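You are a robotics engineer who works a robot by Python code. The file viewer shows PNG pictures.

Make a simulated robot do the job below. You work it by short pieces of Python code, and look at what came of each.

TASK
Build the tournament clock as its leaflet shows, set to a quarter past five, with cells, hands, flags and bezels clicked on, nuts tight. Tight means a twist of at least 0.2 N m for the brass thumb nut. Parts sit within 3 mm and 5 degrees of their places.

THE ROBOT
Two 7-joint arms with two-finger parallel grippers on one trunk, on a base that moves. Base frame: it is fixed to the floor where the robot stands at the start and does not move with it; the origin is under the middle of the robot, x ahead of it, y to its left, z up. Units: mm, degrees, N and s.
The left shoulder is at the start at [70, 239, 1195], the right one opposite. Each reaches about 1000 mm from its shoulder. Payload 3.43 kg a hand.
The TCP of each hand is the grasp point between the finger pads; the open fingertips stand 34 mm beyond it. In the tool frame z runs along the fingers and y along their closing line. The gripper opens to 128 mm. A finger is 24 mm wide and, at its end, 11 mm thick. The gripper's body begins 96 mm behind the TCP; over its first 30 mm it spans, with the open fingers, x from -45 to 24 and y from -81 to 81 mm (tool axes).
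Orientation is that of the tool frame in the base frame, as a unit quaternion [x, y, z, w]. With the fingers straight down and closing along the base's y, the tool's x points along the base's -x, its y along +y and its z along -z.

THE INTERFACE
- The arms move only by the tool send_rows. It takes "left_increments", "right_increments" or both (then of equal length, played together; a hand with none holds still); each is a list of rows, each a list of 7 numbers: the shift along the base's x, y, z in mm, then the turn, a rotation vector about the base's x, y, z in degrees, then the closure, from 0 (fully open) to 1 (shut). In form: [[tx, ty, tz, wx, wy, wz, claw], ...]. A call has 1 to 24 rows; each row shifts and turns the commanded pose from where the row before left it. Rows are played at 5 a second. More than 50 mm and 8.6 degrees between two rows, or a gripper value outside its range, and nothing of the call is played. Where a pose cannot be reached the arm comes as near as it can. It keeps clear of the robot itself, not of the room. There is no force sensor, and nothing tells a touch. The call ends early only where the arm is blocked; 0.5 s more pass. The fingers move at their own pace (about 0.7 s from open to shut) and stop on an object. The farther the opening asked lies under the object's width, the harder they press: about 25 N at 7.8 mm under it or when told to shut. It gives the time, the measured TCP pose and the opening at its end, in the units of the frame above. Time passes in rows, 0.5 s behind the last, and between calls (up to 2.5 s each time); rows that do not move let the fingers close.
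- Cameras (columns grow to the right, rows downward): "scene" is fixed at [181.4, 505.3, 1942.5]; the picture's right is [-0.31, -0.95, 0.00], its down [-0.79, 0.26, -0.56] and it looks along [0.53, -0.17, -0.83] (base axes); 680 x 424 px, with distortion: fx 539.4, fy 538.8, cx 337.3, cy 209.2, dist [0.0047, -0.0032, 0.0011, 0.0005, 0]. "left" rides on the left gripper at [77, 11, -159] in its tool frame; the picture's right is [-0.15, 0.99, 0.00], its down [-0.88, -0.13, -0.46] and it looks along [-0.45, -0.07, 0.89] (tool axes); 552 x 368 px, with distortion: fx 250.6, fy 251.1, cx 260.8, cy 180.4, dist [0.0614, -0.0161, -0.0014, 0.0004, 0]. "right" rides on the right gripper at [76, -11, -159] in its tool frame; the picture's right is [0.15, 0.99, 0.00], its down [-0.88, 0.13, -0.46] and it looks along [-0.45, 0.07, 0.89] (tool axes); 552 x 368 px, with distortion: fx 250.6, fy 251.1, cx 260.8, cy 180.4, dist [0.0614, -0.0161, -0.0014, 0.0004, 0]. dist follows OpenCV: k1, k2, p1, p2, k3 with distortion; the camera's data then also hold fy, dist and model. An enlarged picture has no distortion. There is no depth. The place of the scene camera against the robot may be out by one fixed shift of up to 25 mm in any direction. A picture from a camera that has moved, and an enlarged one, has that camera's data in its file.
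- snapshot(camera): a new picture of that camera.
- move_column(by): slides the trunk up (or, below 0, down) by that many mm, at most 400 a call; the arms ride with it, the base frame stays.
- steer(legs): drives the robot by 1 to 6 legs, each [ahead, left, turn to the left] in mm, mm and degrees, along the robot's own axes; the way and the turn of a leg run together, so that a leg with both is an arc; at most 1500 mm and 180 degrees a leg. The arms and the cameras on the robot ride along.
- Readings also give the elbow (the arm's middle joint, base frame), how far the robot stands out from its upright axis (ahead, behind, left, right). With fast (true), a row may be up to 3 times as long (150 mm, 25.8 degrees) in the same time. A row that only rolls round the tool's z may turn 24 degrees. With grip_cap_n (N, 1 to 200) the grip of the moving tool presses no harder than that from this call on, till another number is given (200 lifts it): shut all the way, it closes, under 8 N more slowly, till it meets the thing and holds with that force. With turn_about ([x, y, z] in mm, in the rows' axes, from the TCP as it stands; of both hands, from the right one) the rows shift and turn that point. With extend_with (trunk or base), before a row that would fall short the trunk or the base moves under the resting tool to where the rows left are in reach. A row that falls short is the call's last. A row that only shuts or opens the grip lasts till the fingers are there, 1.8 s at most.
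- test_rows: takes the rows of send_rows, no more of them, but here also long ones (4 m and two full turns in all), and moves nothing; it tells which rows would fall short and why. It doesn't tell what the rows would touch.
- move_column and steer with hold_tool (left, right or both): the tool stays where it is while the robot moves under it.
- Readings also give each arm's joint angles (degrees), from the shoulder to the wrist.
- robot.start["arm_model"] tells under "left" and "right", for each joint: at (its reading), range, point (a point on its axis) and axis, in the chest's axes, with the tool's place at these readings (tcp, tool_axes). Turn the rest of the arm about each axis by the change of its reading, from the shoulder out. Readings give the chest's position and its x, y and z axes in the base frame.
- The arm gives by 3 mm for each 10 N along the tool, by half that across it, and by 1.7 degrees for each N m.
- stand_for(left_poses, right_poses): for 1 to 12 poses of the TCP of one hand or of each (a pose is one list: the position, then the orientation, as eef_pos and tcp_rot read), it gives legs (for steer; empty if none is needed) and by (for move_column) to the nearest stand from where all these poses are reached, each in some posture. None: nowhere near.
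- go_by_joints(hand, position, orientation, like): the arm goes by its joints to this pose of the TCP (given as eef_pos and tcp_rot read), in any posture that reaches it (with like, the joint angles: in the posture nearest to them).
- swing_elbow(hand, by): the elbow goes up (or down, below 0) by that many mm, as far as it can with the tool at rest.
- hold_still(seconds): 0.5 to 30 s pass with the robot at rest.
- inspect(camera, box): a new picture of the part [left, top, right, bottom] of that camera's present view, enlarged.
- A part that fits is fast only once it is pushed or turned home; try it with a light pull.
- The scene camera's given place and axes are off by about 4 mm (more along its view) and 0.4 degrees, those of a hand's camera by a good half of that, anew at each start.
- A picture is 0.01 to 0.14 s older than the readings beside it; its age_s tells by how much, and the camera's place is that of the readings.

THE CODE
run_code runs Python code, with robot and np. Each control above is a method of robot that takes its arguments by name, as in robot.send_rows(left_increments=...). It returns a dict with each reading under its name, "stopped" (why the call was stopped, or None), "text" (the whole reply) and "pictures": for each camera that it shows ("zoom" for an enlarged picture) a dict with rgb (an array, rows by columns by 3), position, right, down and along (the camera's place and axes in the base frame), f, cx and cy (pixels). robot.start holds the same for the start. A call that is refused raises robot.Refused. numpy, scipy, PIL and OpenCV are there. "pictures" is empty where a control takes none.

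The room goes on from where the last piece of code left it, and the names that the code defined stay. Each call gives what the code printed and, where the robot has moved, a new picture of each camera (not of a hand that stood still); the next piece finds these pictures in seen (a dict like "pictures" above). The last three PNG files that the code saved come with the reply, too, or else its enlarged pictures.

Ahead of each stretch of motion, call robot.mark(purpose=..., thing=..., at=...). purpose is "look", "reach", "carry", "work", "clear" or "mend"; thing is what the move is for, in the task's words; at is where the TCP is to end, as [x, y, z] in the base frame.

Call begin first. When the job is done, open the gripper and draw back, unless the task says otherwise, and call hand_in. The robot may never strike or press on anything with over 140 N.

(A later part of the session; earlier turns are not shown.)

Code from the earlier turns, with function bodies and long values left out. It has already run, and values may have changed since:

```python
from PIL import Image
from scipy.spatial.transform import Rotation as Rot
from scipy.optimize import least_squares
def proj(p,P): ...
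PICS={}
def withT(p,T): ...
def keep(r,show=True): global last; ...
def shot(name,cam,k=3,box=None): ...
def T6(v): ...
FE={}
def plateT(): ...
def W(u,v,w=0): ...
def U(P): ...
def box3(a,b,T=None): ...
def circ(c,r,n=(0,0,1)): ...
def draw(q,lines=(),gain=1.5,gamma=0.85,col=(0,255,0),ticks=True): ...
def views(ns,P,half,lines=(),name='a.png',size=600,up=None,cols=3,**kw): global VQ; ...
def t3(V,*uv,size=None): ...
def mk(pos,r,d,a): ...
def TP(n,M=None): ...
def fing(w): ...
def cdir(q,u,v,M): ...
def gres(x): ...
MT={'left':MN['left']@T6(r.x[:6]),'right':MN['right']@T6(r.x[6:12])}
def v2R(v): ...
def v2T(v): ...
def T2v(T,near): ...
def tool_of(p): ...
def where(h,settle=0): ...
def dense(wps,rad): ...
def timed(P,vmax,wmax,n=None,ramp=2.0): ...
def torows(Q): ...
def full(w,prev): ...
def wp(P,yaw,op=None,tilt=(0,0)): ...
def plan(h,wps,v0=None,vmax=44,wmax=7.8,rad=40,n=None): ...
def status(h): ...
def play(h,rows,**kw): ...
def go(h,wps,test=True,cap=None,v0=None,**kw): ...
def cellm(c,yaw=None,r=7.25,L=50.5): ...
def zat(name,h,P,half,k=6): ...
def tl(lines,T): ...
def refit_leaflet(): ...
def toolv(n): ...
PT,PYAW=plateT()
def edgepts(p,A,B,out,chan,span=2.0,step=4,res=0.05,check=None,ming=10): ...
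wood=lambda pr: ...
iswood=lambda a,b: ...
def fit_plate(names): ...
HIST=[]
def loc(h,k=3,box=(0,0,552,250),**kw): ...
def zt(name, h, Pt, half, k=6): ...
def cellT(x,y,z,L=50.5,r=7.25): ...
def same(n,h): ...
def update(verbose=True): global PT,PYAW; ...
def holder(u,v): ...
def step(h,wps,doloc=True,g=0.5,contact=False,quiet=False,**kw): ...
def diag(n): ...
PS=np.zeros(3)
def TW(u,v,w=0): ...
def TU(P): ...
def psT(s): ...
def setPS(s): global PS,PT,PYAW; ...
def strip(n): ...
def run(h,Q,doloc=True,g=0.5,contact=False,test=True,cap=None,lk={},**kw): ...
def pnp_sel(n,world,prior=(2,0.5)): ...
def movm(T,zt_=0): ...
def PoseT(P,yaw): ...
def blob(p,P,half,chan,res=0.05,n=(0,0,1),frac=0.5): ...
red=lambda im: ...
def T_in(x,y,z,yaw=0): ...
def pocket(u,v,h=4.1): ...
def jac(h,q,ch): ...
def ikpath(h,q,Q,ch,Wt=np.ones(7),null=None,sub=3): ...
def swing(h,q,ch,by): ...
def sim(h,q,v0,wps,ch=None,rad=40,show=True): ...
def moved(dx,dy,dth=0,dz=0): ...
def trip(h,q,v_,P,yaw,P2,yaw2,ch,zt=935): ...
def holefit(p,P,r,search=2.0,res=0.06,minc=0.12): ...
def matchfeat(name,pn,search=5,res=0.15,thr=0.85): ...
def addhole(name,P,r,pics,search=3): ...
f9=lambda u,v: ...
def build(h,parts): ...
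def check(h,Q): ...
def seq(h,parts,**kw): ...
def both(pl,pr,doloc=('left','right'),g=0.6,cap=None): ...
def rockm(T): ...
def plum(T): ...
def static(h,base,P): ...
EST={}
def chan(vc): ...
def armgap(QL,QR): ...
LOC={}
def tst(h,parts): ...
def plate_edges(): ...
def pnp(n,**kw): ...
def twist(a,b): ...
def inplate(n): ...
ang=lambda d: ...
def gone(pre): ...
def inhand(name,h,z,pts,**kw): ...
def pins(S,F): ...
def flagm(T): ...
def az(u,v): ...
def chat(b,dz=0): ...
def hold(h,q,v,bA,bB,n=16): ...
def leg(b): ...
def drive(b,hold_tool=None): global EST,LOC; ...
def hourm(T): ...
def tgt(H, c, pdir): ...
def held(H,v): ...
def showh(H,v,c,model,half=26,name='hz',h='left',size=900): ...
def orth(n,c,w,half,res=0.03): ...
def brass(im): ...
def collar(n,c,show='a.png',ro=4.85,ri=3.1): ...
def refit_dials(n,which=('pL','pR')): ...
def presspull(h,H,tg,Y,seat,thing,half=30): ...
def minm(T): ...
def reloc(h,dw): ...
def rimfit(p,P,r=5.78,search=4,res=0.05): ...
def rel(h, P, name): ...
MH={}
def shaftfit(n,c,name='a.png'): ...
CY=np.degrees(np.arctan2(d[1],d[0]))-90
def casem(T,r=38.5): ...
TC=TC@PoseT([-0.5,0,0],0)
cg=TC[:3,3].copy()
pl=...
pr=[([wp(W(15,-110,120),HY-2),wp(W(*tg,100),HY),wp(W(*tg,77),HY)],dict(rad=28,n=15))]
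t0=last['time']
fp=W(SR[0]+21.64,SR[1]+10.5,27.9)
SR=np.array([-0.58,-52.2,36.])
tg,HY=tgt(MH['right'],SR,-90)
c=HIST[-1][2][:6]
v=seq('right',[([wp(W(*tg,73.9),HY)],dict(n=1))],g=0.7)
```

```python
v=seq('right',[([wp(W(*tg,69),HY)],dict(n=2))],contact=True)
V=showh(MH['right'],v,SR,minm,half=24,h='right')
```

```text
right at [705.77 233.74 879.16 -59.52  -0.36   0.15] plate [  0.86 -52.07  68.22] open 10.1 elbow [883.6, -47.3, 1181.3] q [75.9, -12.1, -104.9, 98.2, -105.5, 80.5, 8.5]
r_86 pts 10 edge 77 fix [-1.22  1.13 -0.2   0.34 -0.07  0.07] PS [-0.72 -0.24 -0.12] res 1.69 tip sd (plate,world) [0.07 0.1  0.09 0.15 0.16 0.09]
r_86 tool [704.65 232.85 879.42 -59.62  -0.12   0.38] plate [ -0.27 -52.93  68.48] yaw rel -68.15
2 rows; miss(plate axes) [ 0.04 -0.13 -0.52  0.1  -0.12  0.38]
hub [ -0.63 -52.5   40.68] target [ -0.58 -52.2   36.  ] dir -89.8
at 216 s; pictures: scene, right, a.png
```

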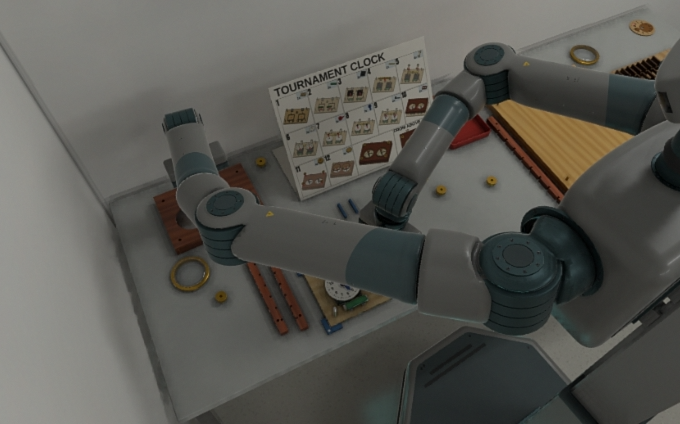

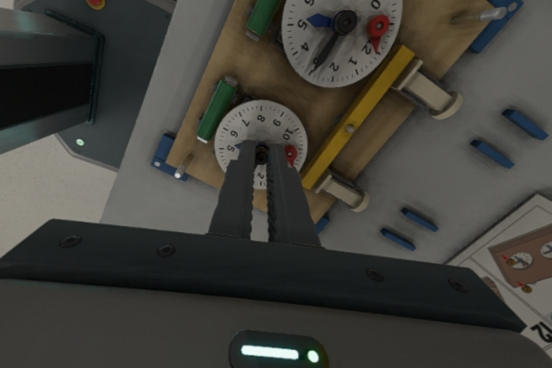

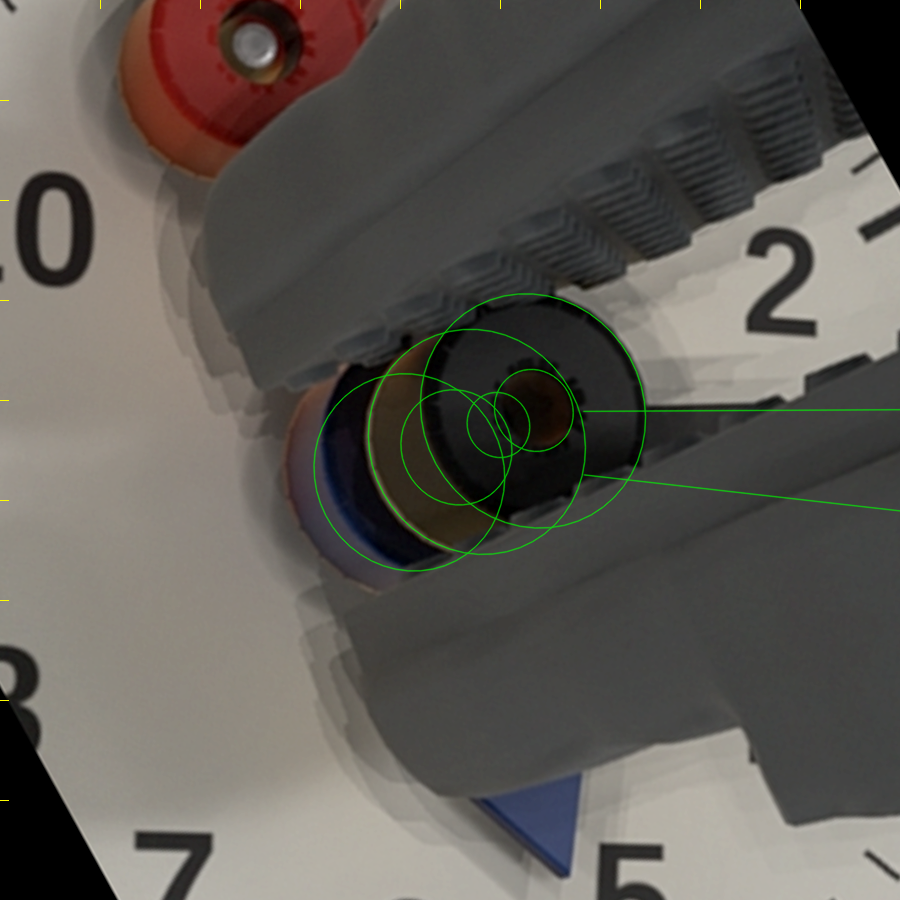

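```python
v=presspull('right',MH['right'],tg,HY,65.6,'minute hand')
```

```text
right at [704.39 233.89 877.34 -59.7   -0.5   -0.  ] plate [ -0.37 -51.86  66.39] open 10.1 elbow [884.5, -46.6, 1177.9] q [75.6, -12.3, -105.2, 97.8, -105.8, 80.4, 8.4]
r_87 pts 9 edge 76 fix [ 0.15  1.4   1.82  0.38 -0.01 -0.04] PS [-0.61 -0.03 -0.14] res 1.49 tip sd (plate,world) [0.06 0.09 0.09 0.12 0.15 0.09]
r_87 tool [705.12 233.14 875.87 -59.68  -0.23   0.26] plate [  0.14 -52.92  64.92] yaw rel -68.19
3 rows; miss(plate axes) [ 0.65 -0.06  2.62  0.04 -0.23  0.26]
hub [ -0.15 -52.56  37.12]
right at [703.14 233.01 878.17 -59.55  -0.54  -0.11] plate [ -1.83 -52.75  67.22] open 10.1 elbow [881.7, -47.1, 1179.9] q [75.9, -12.3, -105.1, 98.0, -105.5, 80.7, 8.6]
r_88 pts 11 edge 75 fix [ 1.4   0.5  -0.04 -0.18 -0.    0.08] PS [-0.61 -0.49 -0.01] res 1.31 tip sd (plate,world) [0.06 0.06 0.08 0.08 0.12 0.08]
r_88 tool [704.8  233.19 878.66 -59.63  -0.65  -0.25] plate [ -0.29 -52.37  67.72] yaw rel -68.27
2 rows; miss(plate axes) [ 0.25 -0.17  0.02  0.09 -0.65 -0.25]
hub [ -0.26 -52.7   39.91] rose 2.199999999999932
at 218 s; pictures: scene, a.png
```

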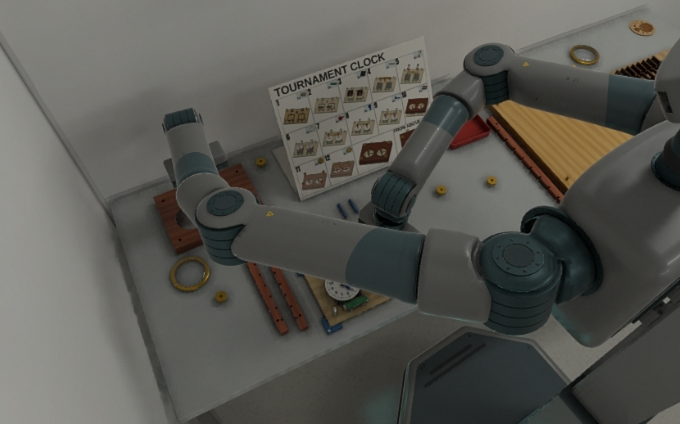

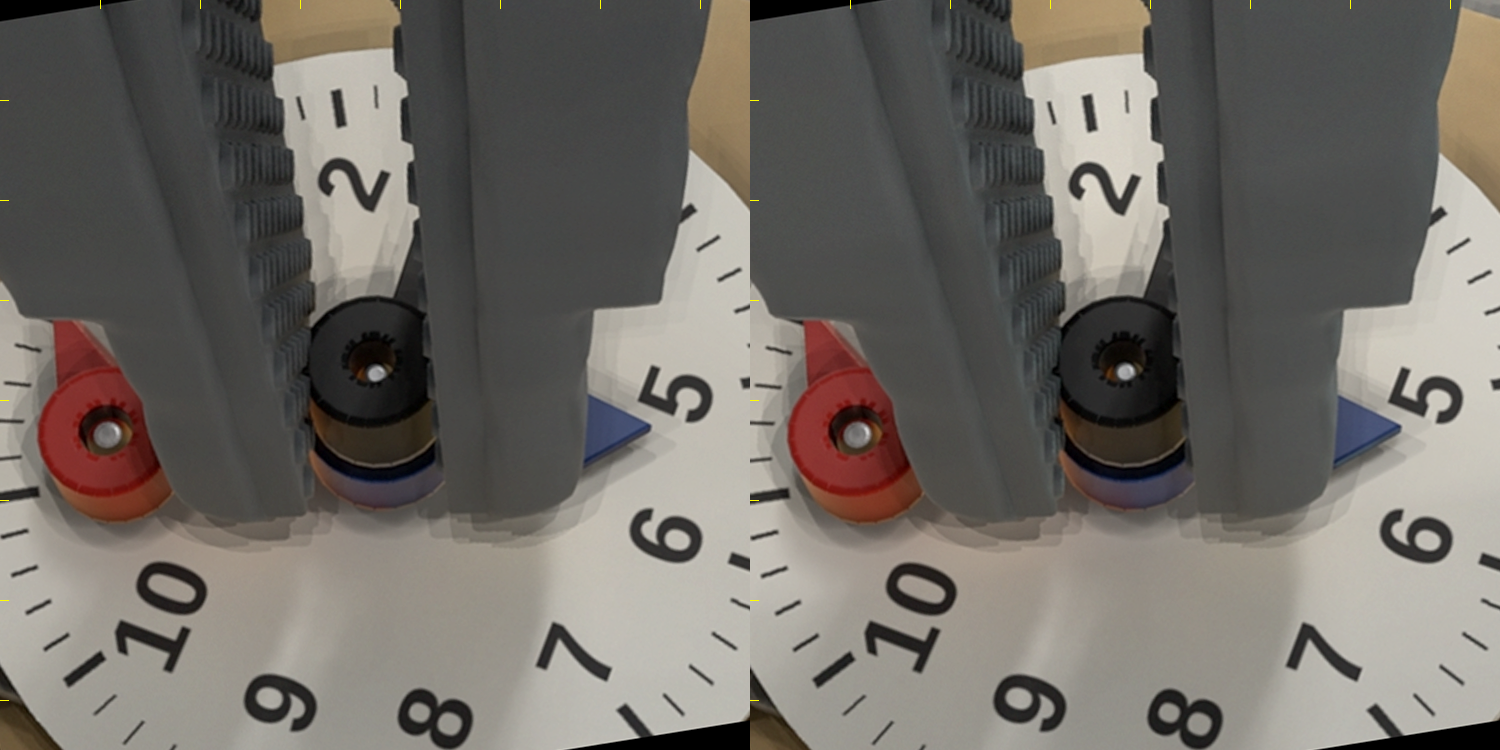

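```python
robot.mark(purpose='clear',thing='minute hand',at=list(W(*tg,65.6)))
seq('right',[([wp(W(tg[0]+0.2,tg[1],65.0),HY)],dict(n=1)),('grip',17)],doloc=False,contact=True)
nR2=FE['nR2']['P'].copy();nR1=FE['nR1']['P'].copy();nL1=FE['nL1']['P'].copy();nL2=FE['nL2']['P'].copy();print(nR1,nR2,nL1,nL2)
robot.mark(purpose='reach',thing='brass thumb nut',at=[*nR2[:2],842])
parts=[([wp(W(*tg,92),HY),wp(W(tg[0]+10,tg[1]-25,122),HY+8,24),wp([nR2[0]-25,nR2[1]+30,925],75,42),wp([*nR2[:2],905],85,42),wp([*nR2[:2],875],85,42)],dict(rad=28))]
v=seq('right',parts,g=0.55)
zat('S10','scene',W(14,0,15),135)
hs=sum([hourm(PoseT(W(0,s,28.8),PYAW+202.5))+minm(PoseT(W(0,s,37.6),PYAW-90))+flagm(PoseT(W(21.64,s+10.55,28.8),PYAW-45)) for s in (52.3,-52.3)],[])
V=views(['S10'],W(14,0,15),130,(),size=1300)
zat('nh','right',nR2,26);same('nh','right');V=views(['nh'],nR2,26,circ(nR2,13)+circ(nR2,3.25),size=700,name='b.png')
```

```text
right at [704.13 232.89 877.18 -59.56  -0.22  -0.29] plate [ -0.88 -53.02  66.23] open 17.5 elbow [881.2, -45.3, 1177.3] q [75.7, -12.3, -105.3, 98.1, -106.1, 80.4, 8.8]
2 rows; miss(plate axes) [-0.65 -0.37  1.23  0.15 -0.22 -0.29]
[ 862.24 -128.59  817.75] [874.58   9.13 817.95] [750.51 606.77 817.71] [1106.78  430.66  817.43]
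right at [873.51   8.13 874.72  85.15  -0.06   0.  ] plate [ 133.39 -300.37   63.78] open 41.5 elbow [957.3, -282.7, 1258.1] q [87.7, 21.1, -117.4, 115.3, -105.2, 65.9, -151.6]
r_89 pts 15 edge 0 fix [-0.84  0.97 -0.19 -0.02 -0.01 -0.01] PS [-0.61 -0.03 -0.14] res 0.27 tip sd (plate,world) [0.84 0.47 0.19 0.08 0.1  0.19]
r_89 tool [874.33   9.02 875.36  85.16  -0.04  -0.01] plate [ 134.33 -299.62   64.42] yaw rel 76.65
22 rows; miss(plate axes) [-0.26 -0.07  0.36  0.16 -0.04 -0.01]
at 223 s; pictures: scene, right, a.png, b.png
```

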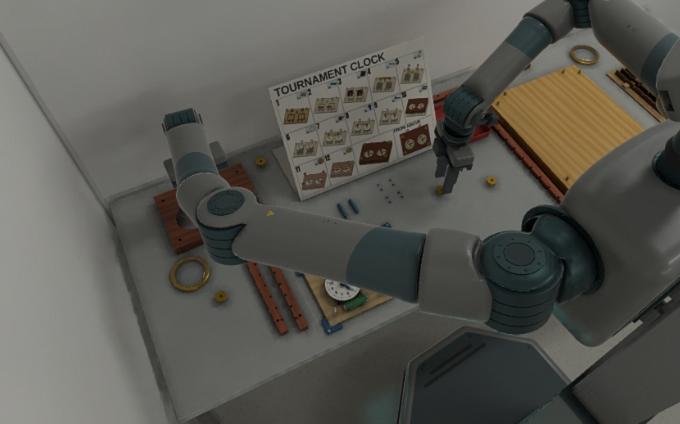

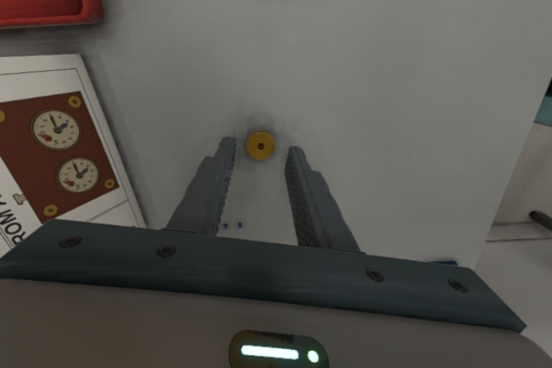

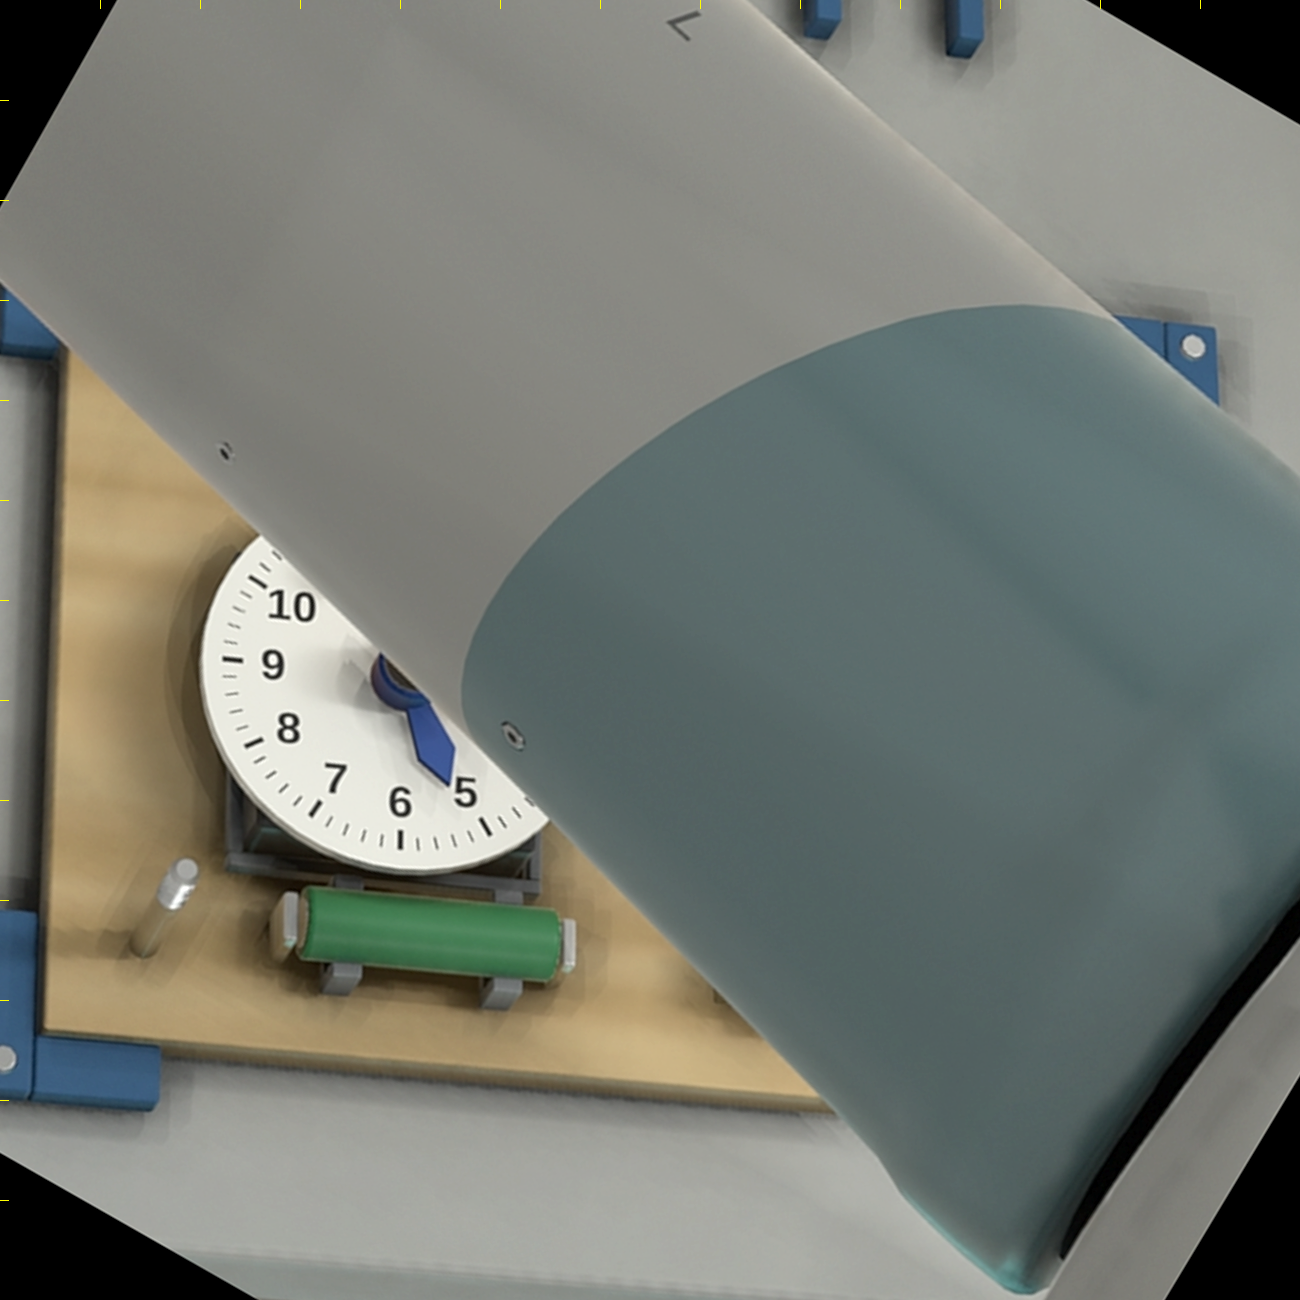

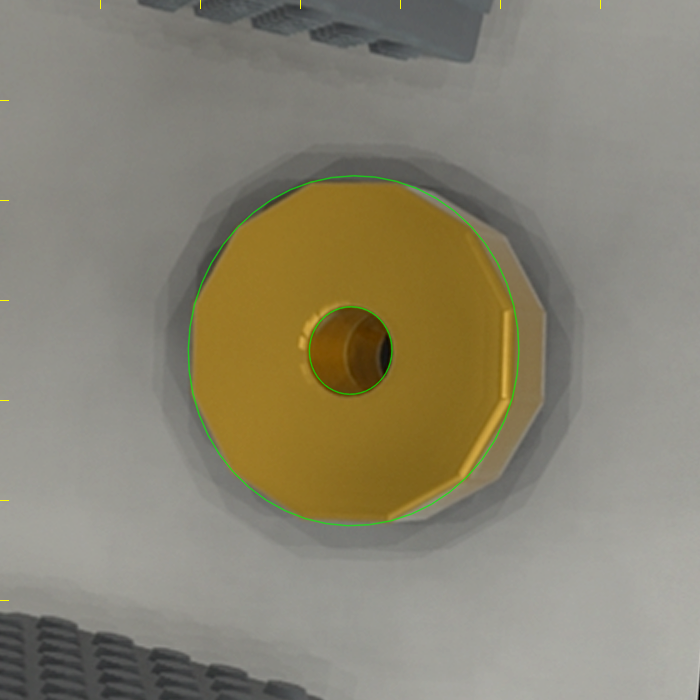

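```python
CH=np.array([[a,b,0] for a,b in((-52.15,99.22),(76.15,99.22),(76.15,-99.22),(-52.15,-99.22))])
def casefit(n,T0,h='left',verbose=True):
    # T0: guess of the case's pose in the tool frame
    T=T0.copy()
    for it in range(3):
        p=withT(PICS[n],np.linalg.inv(T)@MT[h]);ob=[]
        for P in CH:
            m=holefit(p,P,3.65,3 if it==0 else 1.2)
            if m is not None: ob.append((P,proj(p,m[0]),m[1]))
        def res(x):
            q=withT(PICS[n],np.linalg.inv(T@T6(x))@MT[h]);return np.r_[np.ravel([proj(q,P)-uv for P,uv,_ in ob])/0.2,x[3:]/3]
        r=least_squares(res,np.zeros(6));T=T@T6(r.x)
    D=np.linalg.inv(T_in(0,0,0,180))@T
    if verbose: print('case in hand: n',len(ob),'r',np.round([o[2] for o in ob],2),'px res',np.round(np.abs(r.fun[:-3]).max()*0.2,2),'u,v,w from TCP',D[:3,3],'rot',Rot.from_matrix(D[:3,:3]).as_rotvec(degrees=True))
    return T
v=LOC['left'][1];TCi=casefit(LOC['left'][0],np.linalg.inv(v2T(v))@TC)
print(T2v(TC@np.linalg.inv(TCi),190),v,cg)
```

```text
case in hand: n 4 r [3.65 3.72 3.73 3.67] px res 0.18 u,v,w from TCP [ -0.03  -0.05 -55.75] rot [0.27 0.16 0.07]
[987.33 583.2  886.65 190.19  -0.24  -0.21] [987.14 583.22 886.63 190.22  -0.28  -0.34] [987.5  582.91 830.9 ]
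at 223 s; pictures: none, as the robot has not moved
```

```python
robot.mark(purpose='reach',thing='case',at=[*cg[:2],861])
v=seq('left',[([wp([*cg[:2],860.8],CY+180,40)],dict(n=3))],g=0.6)
TCi=casefit(LOC['left'][0],np.linalg.inv(v2T(v))@TC)
zt('cz','left',[0,0,32],40)
V=views([withT(PICS['cz'],MT['left'])],[0,0,32],40,tl(circ((0,52.2,0),39)+circ((0,-52.2,0),39)+circ((0,52.2,-6),39)+circ((0,-52.2,-6),39),TCi),size=1000,up=np.array([-1,0,0.]))
```

```text
left at [983.5  582.23 860.8  190.23   0.09  -0.23] plate [327.11 251.13  49.86] open 40.5 elbow [660.3, 525.7, 1202.2] q [75.3, 40.3, -93.9, 51.3, -90.6, 72.0, 6.2]
l_90 pts 4 edge 0 fix [-0.42 -2.71 -0.82  0.03  0.04  0.08] PS [-0.61 -0.03 -0.14] res 1.25 tip sd (plate,world) [0.73 0.92 0.14 0.06 0.12 0.14]
l_90 tool [986.36 582.6  860.25 190.18   0.01  -0.26] plate [330.   251.08  49.31] yaw rel 181.67
3 rows; miss(plate axes) [-1.18 -0.13 -0.55 -0.09  0.01 -0.26]
case in hand: n 4 r [3.66 3.73 3.74 3.68] px res 0.18 u,v,w from TCP [  1.01   0.05 -29.37] rot [0.05 0.18 0.09]
at 225 s; pictures: scene, left, a.png
```

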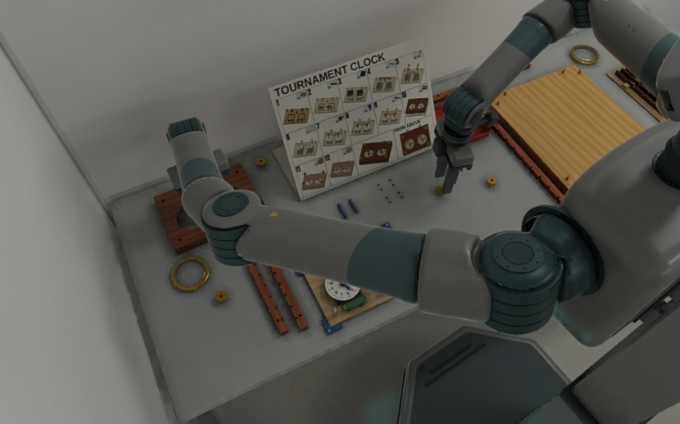

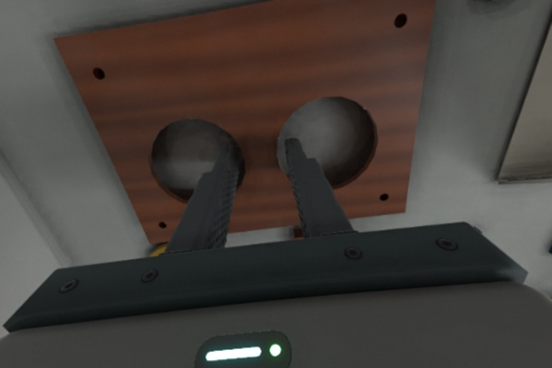

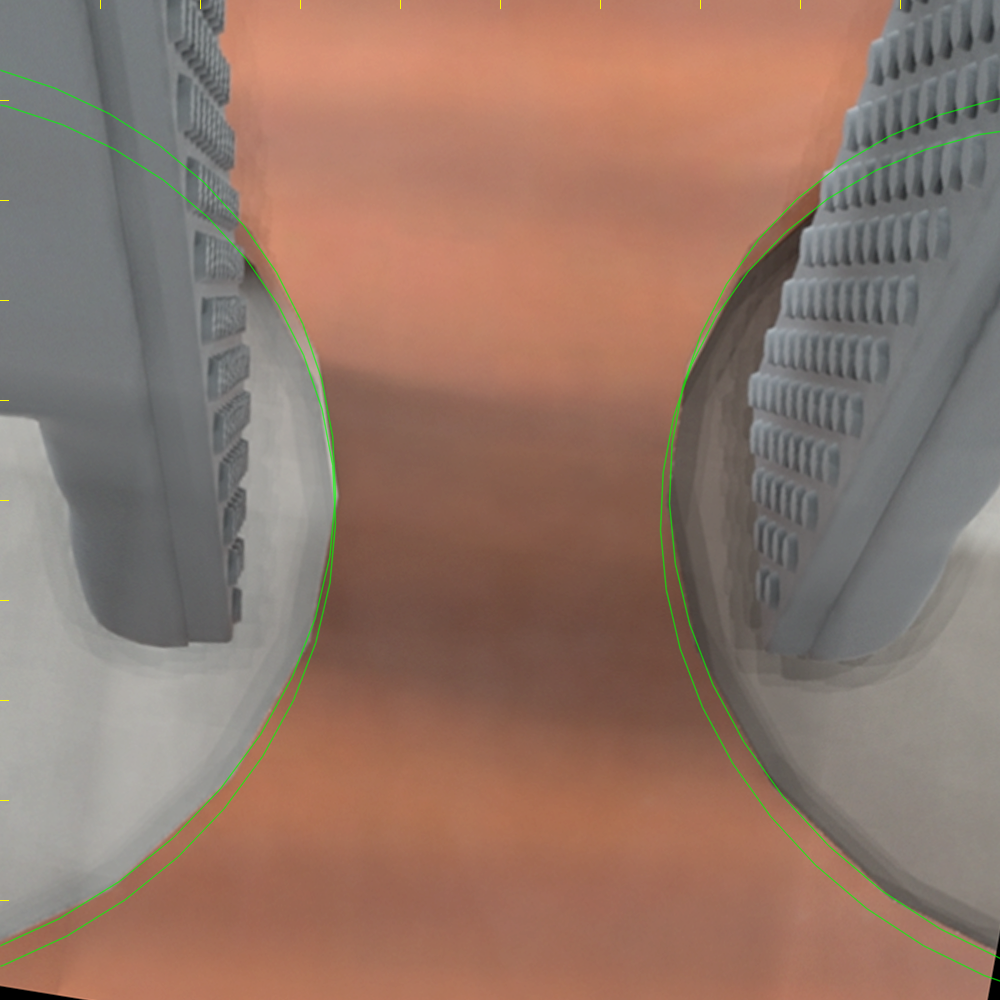

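```python
FEcs={k:FE.pop(k) for k in list(FE) if k.startswith('cs')}
seq('left',[('grip',0)],doloc=False,cap=25)
shot('cg1','left',3,[0,0,552,250]);TCi=casefit('cg1',TCi)
robot.mark(purpose='carry',thing='case',at=list(W(0,0,64)))
v=seq('left',[([wp([*cg[:2],885],CY+180)],dict(n=3))],doloc=False)
shot('cg2','left',3,[0,0,552,250]);TCi=casefit('cg2',TCi)
```

```text
left at [983.63 582.09 861.03 190.24   0.04  -0.21] plate [327.22 250.97  50.09] open 25.7 elbow [662.9, 521.9, 1200.5] q [75.3, 40.3, -93.9, 51.3, -90.5, 72.0, 6.2]
1 rows; miss(plate axes) [-3.25 -0.16  0.56  0.03  0.03 -0.05]
case in hand: n 4 r [3.67 3.73 3.74 3.68] px res 0.2 u,v,w from TCP [  0.4    0.08 -29.59] rot [0.08 0.13 0.07]
left at [985.03 581.22 885.89 190.33  -0.13  -0.1 ] plate [328.49 249.9   74.95] open 25.7 elbow [656.8, 531.3, 1212.0] q [77.4, 41.3, -93.7, 53.2, -90.5, 74.2, 7.1]
3 rows; miss(plate axes) [-2.69 -1.31  0.89  0.06 -0.13 -0.1 ]
case in hand: n 4 r [3.67 3.73 3.75 3.69] px res 0.19 u,v,w from TCP [  0.4    0.11 -29.59] rot [0.07 0.14 0.08]
at 227 s; pictures: scene, left, 2307_zoom.png, 2308_zoom.png, 2309_zoom.png
```

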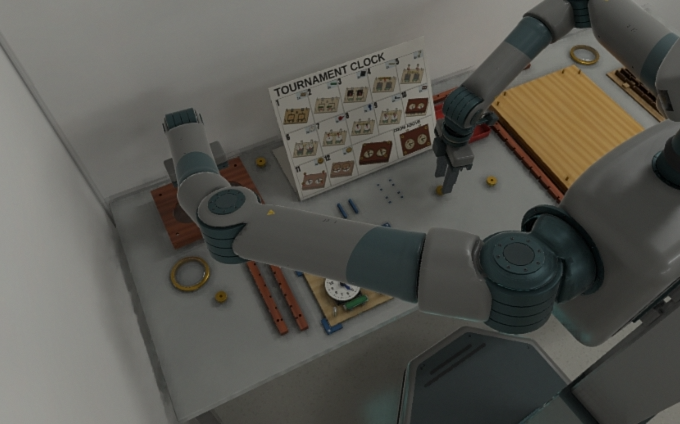

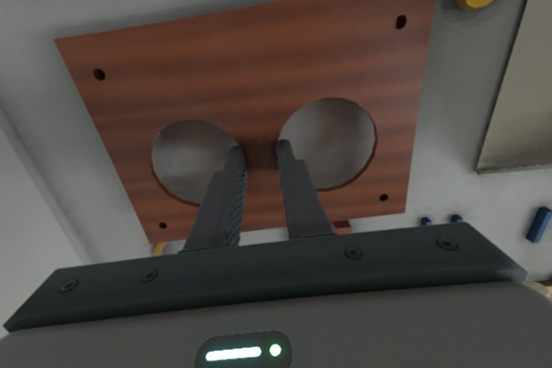

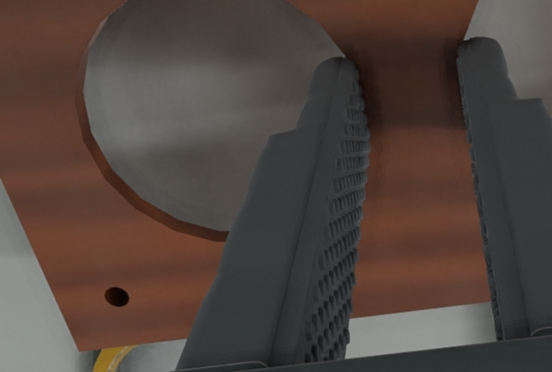

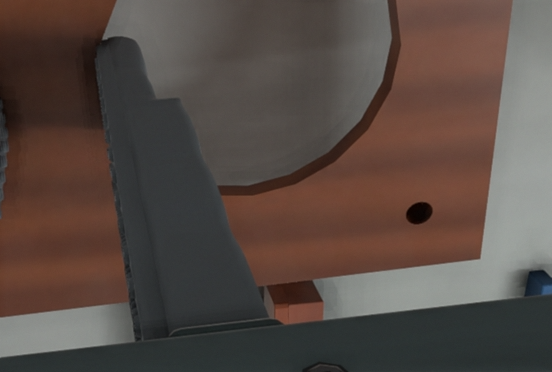

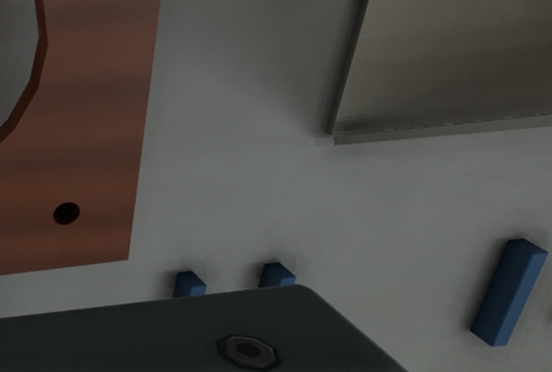

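```python
setPS(np.array([-0.68,-0.5,-0.04]))
def ctgt(w,d=(0,0)):
    T=PoseT(W(d[0],d[1],w),PYAW)@np.linalg.inv(TCi);v=T2v(T,190);return v
vt=ctgt(54.5);print(vt,U(vt[:3]))
CYW=vt[3];cxy=U(vt[:3])[:2]
parts=[([wp([cg[0]-15,cg[1],915],CY+180),wp([800,545,927],CY+180),wp(W(*cxy,116),CYW),wp(W(*cxy,84),CYW)],dict(rad=22,vmax=40))]
parts=[([wp([cg[0]-25,cg[1]-3,922],CY+180),wp([795,535,927],CY+180),wp(W(*cxy,116),CYW),wp(W(*cxy,104),CYW)],dict(rad=30,vmax=38))]
Q=build('left',parts);print(np.c_[Q[:,:3],[U(q[:3]) for q in Q]].round(0));tst('left',parts)
```

```text
[696.69 284.85 895.03 188.53  -0.05  -0.15] [-0.47 -0.07 84.09]
[[987. 582. 885. 331. 251.  74.]
 [982. 582. 892. 326. 251.  81.]
 [966. 580. 911. 310. 251. 100.]
 [932. 572. 923. 275. 248. 112.]
 [895. 562. 924. 237. 244. 113.]
 [859. 552. 925. 200. 240. 114.]
 [822. 542. 926. 162. 236. 115.]
 [792. 521. 927. 129. 219. 116.]
 [776. 487. 927. 108. 188. 116.]
 [762. 451. 927.  89. 155. 116.]
 [748. 416. 927.  70. 122. 116.]
 [734. 381. 927.  51.  89. 116.]
 [721. 345. 927.  32.  56. 116.]
 [707. 310. 927.  13.  24. 116.]
 [698. 287. 922.   1.   2. 111.]
 [697. 285. 915.  -0.  -0. 104.]]
left predicted q [  74.   57. -100.  140. -114.   82.   79.] elbow [ 559.  588. 1210.] wall min 62 tightest j4 3
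every row is in reach
at 227 s; pictures: scene
```

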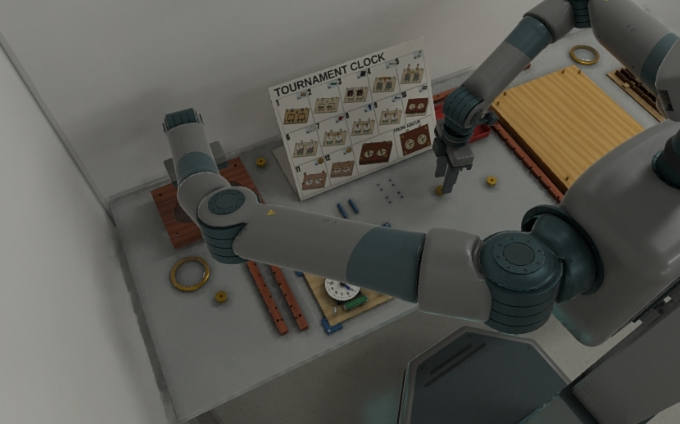

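```python
v=seq('left',parts,doloc=False)
PSk=PS.copy();v=loc('left',use_plate=False,psig=(0.01,0.01,0.01),prior=(2,0.1));diag(LOC['left'][0])
TCi=casefit(LOC['left'][0],TCi)
def casenow(v):
    D=np.linalg.inv(PT)@v2T(v)@TCi;print('case in plate',D[:3,3],Rot.from_matrix(D[:3,:3]).as_rotvec(degrees=True));return D
D=casenow(v)
Image.fromarray(np.clip(PICS[LOC['left'][0]]['rgb']*1.7,0,255).astype(np.uint8)).save('a.png')
zat('S11','scene',W(14,0,15),150);V=views(['S11'],W(14,0,25),150,(),size=1200,name='b.png')
```

```text
left predicted q [  74.   57. -100.  140. -114.   82.   79.] elbow [ 559.  588. 1210.] wall min 62 tightest j4 3
left at [693.66 282.57 915.2  188.85   0.07  -0.09] plate [ -3.81  -1.87 104.26] open 25.7 elbow [558.8, 586.5, 1213.8] q [74.8, 56.2, -101.5, 140.6, -114.6, 81.8, 80.4]
15 rows; miss(plate axes) [-3.34 -1.8   0.26  0.31  0.07 -0.09]
l_91 pts 10 edge 0 fix [-0.95 -1.3  -2.39  0.38  0.09 -0.09] PS [-0.68 -0.5  -0.05] res 1.19 tip sd (plate,world) [0.28 0.06 0.14 0.28 0.08 0.14]
l_91 tool [696.97 283.27 916.22 188.97   0.03  -0.47] plate [ -0.43  -1.67 105.28] yaw rel 180.37
rA0 [-0.08  0.01]; rB0 [-0.19  0.12]; pL7 [ 0.07 -0.05]; pL8 [ 0.16 -0.04]; pL9 [ 0.19 -0.04]; pL10 [ 0.11 -0.06]; pR4 [-0.01  0.03]; pR5 [-0.03 -0.06]; pR6 [-0.09  0.03]; pR7 [-0.07  0.03]; 
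near 13 -0.41 -0.37 0.11; left 14 -0.30 -0.20 -0.13; right 9 0.67 0.64 0.64; 
case in hand: n 4 r [3.69 3.74 3.77 3.69] px res 0.26 u,v,w from TCP [  0.4    0.1  -29.62] rot [0.07 0.16 0.06]
case in plate [ 0.21 -1.59 75.66] [ 0.03 -0.31  0.42]
at 231 s; pictures: scene, left, a.png, b.png
```

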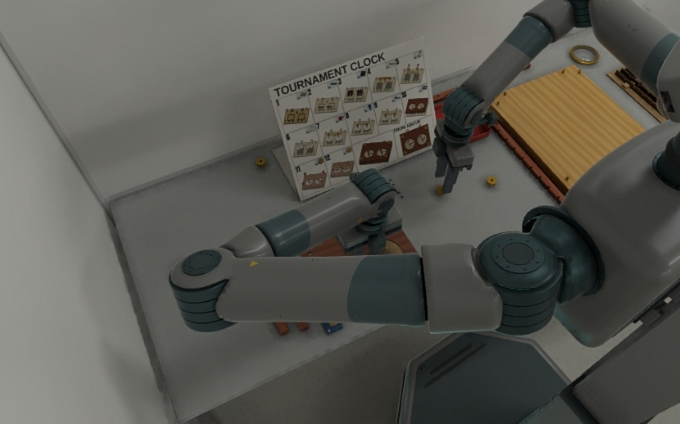

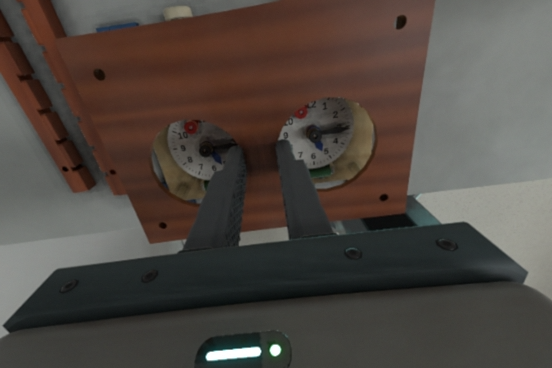

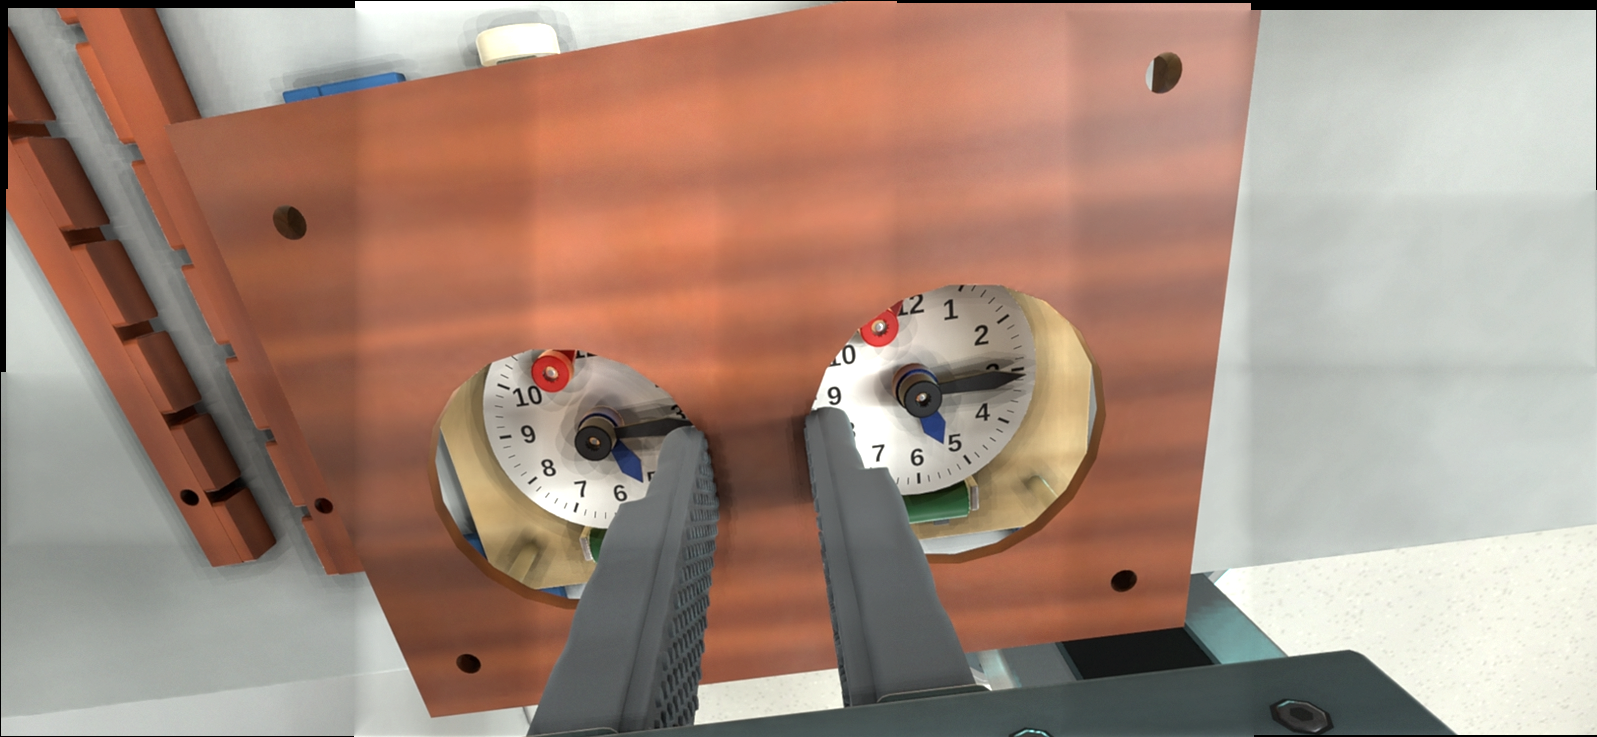

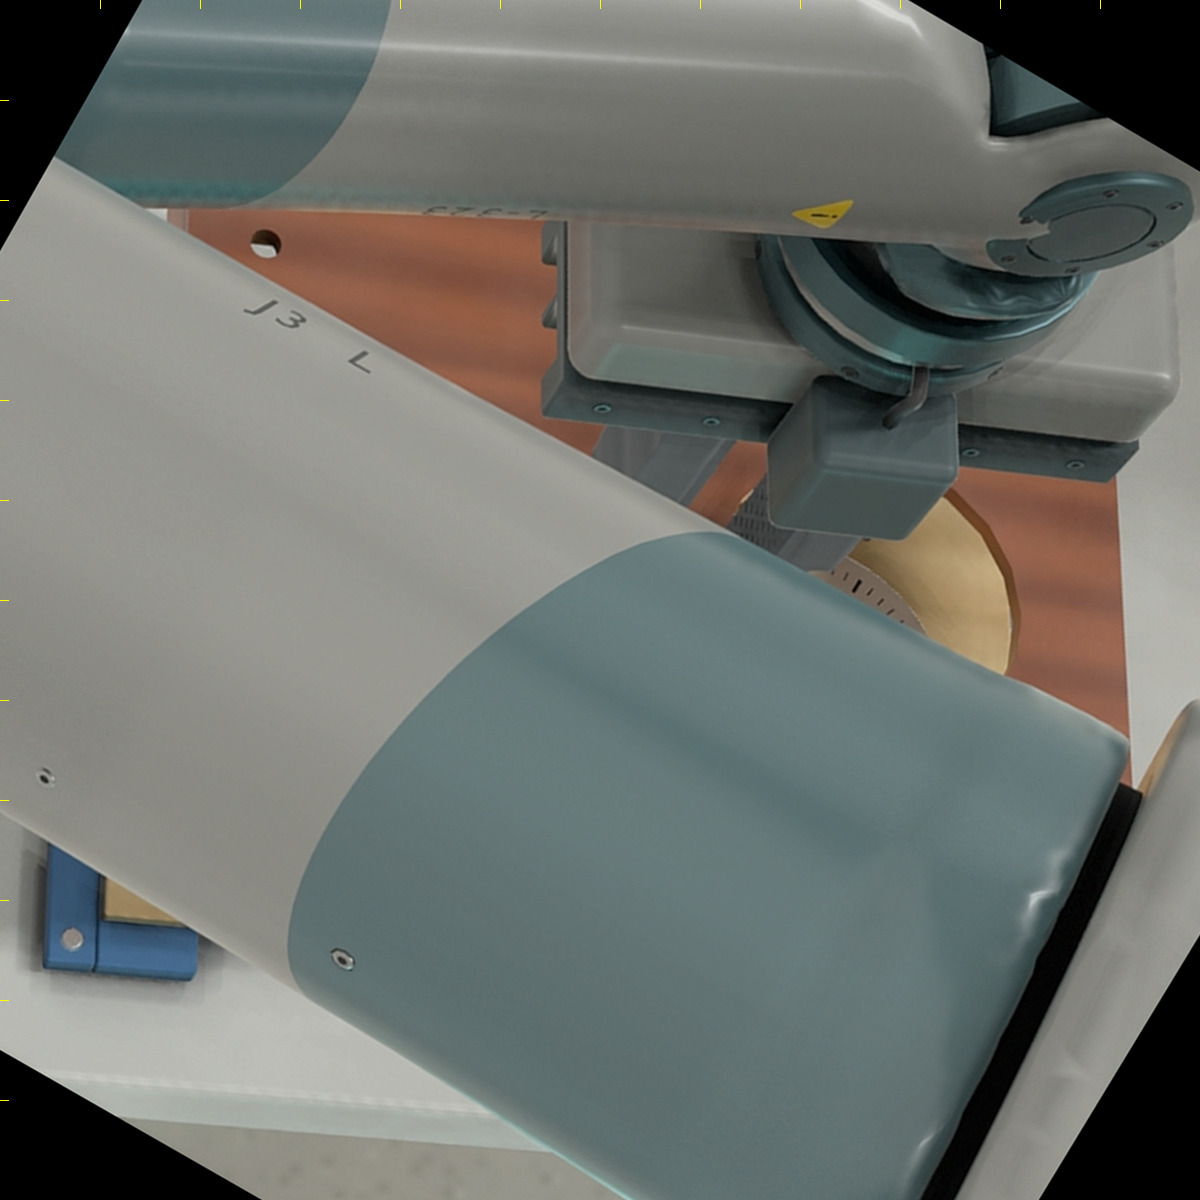

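```python
n=LOC['left'][0]
v=refit_dials(n);diag(n);D=casenow(v)
zat('s1','left',W(-52,99,10),25);same('s1','left');zat('s2','left',W(-52,-99,10),25);same('s2','left')
L=sum([circ(W(a,b,w),3) for a,b,_ in CH for w in(-0.6,)],[])+[np.array([W(-71.1,118,-.6),W(99,118,-.6),W(99,-118,-.6),W(-71.1,-118,-.6),W(-71.1,118,-.6)])]+[np.array([W(a+d*3*0.61,b+np.sign(b)*d*3*0.79,w) for w in(-0.6,41)]) for a,b,_ in CH for d in(-1,1)]
V=views(['s1'],W(-52,99,0),25,L,size=800,gain=2);V=views(['s2'],W(-52,-99,0),25,L,size=800,name='b.png',gain=2)
```

```text
l_91 pts 2 edge 28 fix [-0.74 -2.62 -1.87  0.07  0.    0.02] PS [-0.84 -0.64  0.02] res 0.70 tip sd (plate,world) [0.22 0.15 0.14 0.26 0.22 0.14]
pL 4 shift [ 0.22  0.03 -0.37] rms 0.03 centre [ 0.68 52.45] rot -0.46
pR 4 shift [-0.22  0.47 -0.03] rms 0.03 centre [ -1.45 -52.18] rot 0.40
l_91 pts 10 edge 29 fix [-0.68 -2.51 -1.87  0.09 -0.01  0.03] PS [-0.88 -0.65  0.01] res 0.61 tip sd (plate,world) [0.08 0.07 0.09 0.21 0.16 0.09]
rA0 [-0.   -0.02]; rB0 [-0.01  0.02]; pL7 [-0.02 -0.03]; pL8 [0.04 0.  ]; pL9 [0.05 0.  ]; pL10 [-0.03  0.01]; pR4 [-0.01  0.05]; pR5 [ 0.   -0.05]; pR6 [-0.03  0.01]; pR7 [ 0.02 -0.01]; 
near 11 0.01 -0.02 -0.02; left 14 0.02 -0.01 -0.00; right 8 0.02 0.00 0.01; 
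case in plate [ 0.28 -1.39 75.04] [ 0.1  -0.02  0.21]
at 231 s; pictures: a.png, b.png
```

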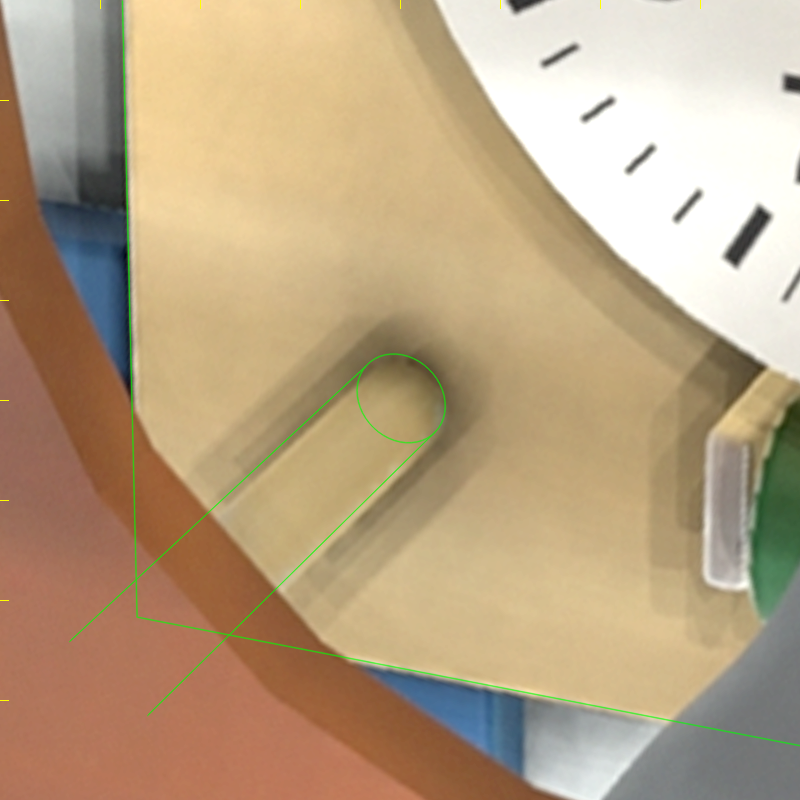

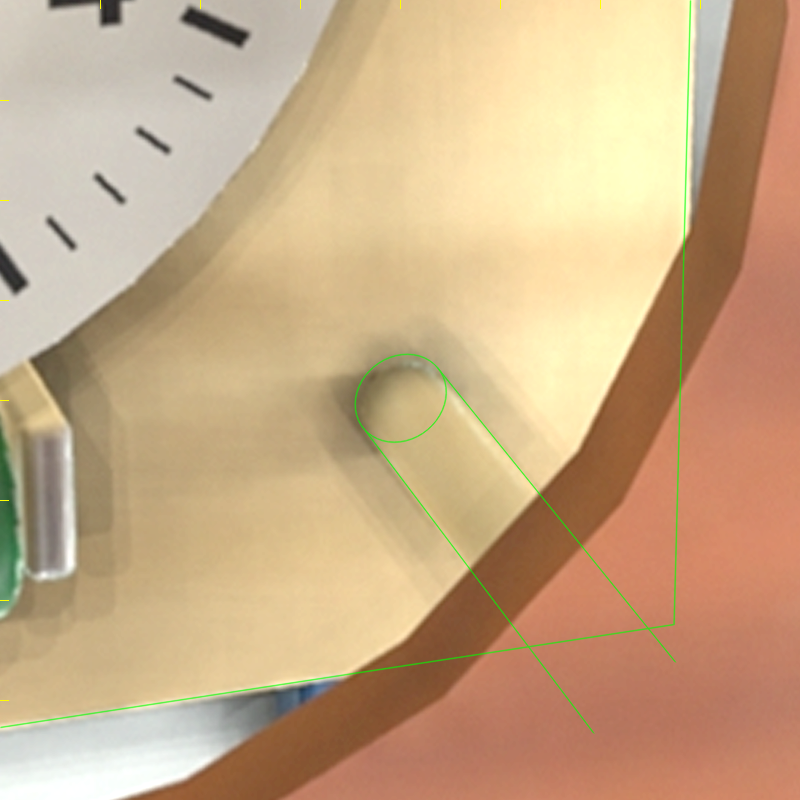

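```python
c=HIST[-1][2][:6];EST['left']=c+np.array([.7,.7,.6,.5,0,0])*(v-c)
LK=dict(use_plate=False,psig=(0.01,0.01,0.01),prior=(2,0.06))
vt=ctgt(49.5,(-0.1,0));CYW=vt[3];cxy=U(vt[:3])[:2];print(vt,cxy)
v=seq('left',[([wp(W(*cxy,96),CYW),wp(W(*cxy,79.1),CYW)],dict(n=4,rad=5))],g=0.7,lk=LK)
diag(LOC['left'][0]);TCi=casefit(LOC['left'][0],TCi);D=casenow(v)
print((CH@D[:3,:3].T+D[:3,3]-CH).round(2))
```

```text
[696.4  284.65 890.06 188.61  -0.05  -0.17] [-0.58 -0.06]
left at [694.78 285.42 889.44 188.81   0.06  -0.13] plate [-2.07  0.94 78.5 ] open 25.7 elbow [556.5, 581.0, 1199.0] q [71.6, 56.0, -102.5, 138.6, -118.4, 80.2, 79.6]
l_92 pts 10 edge 0 fix [ 0.37 -1.77 -1.27  0.01 -0.01 -0.01] PS [-0.88 -0.65  0.01] res 0.41 tip sd (plate,world) [0.05 0.04 0.11 0.05 0.04 0.11]
l_92 tool [696.97 285.09 889.74 188.81   0.08  -0.14] plate [ 0.04  0.28 78.8 ] yaw rel 180.15
4 rows; miss(plate axes) [ 0.62  0.35 -0.3   0.21  0.08 -0.14]
rA0 [ 0.   -0.03]; rB0 [-0.01  0.03]; pL7 [-0.01 -0.  ]; pL8 [0.02 0.01]; pL9 [ 0.02 -0.01]; pL10 [ 0.02 -0.02]; pR1 [0.03 0.04]; pR5 [-0.01 -0.08]; pR6 [-0.03 -0.02]; pR10 [-0.04  0.09]; 
right 2 -1.22 -1.22 -1.22; 
case in hand: n 4 r [3.68 3.73 3.76 3.69] px res 0.23 u,v,w from TCP [  0.4    0.08 -29.63] rot [0.09 0.15 0.05]
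case in plate [ 0.52  0.4  49.17] [ 0.14 -0.    0.2 ]
[[ 0.17  0.21 49.42]
 [ 0.17  0.67 49.42]
 [ 0.87  0.67 48.93]
 [ 0.88  0.21 48.93]]
at 232 s; pictures: scene, left, 2351_zoom.png, 2352_zoom.png, 2353_zoom.png
```

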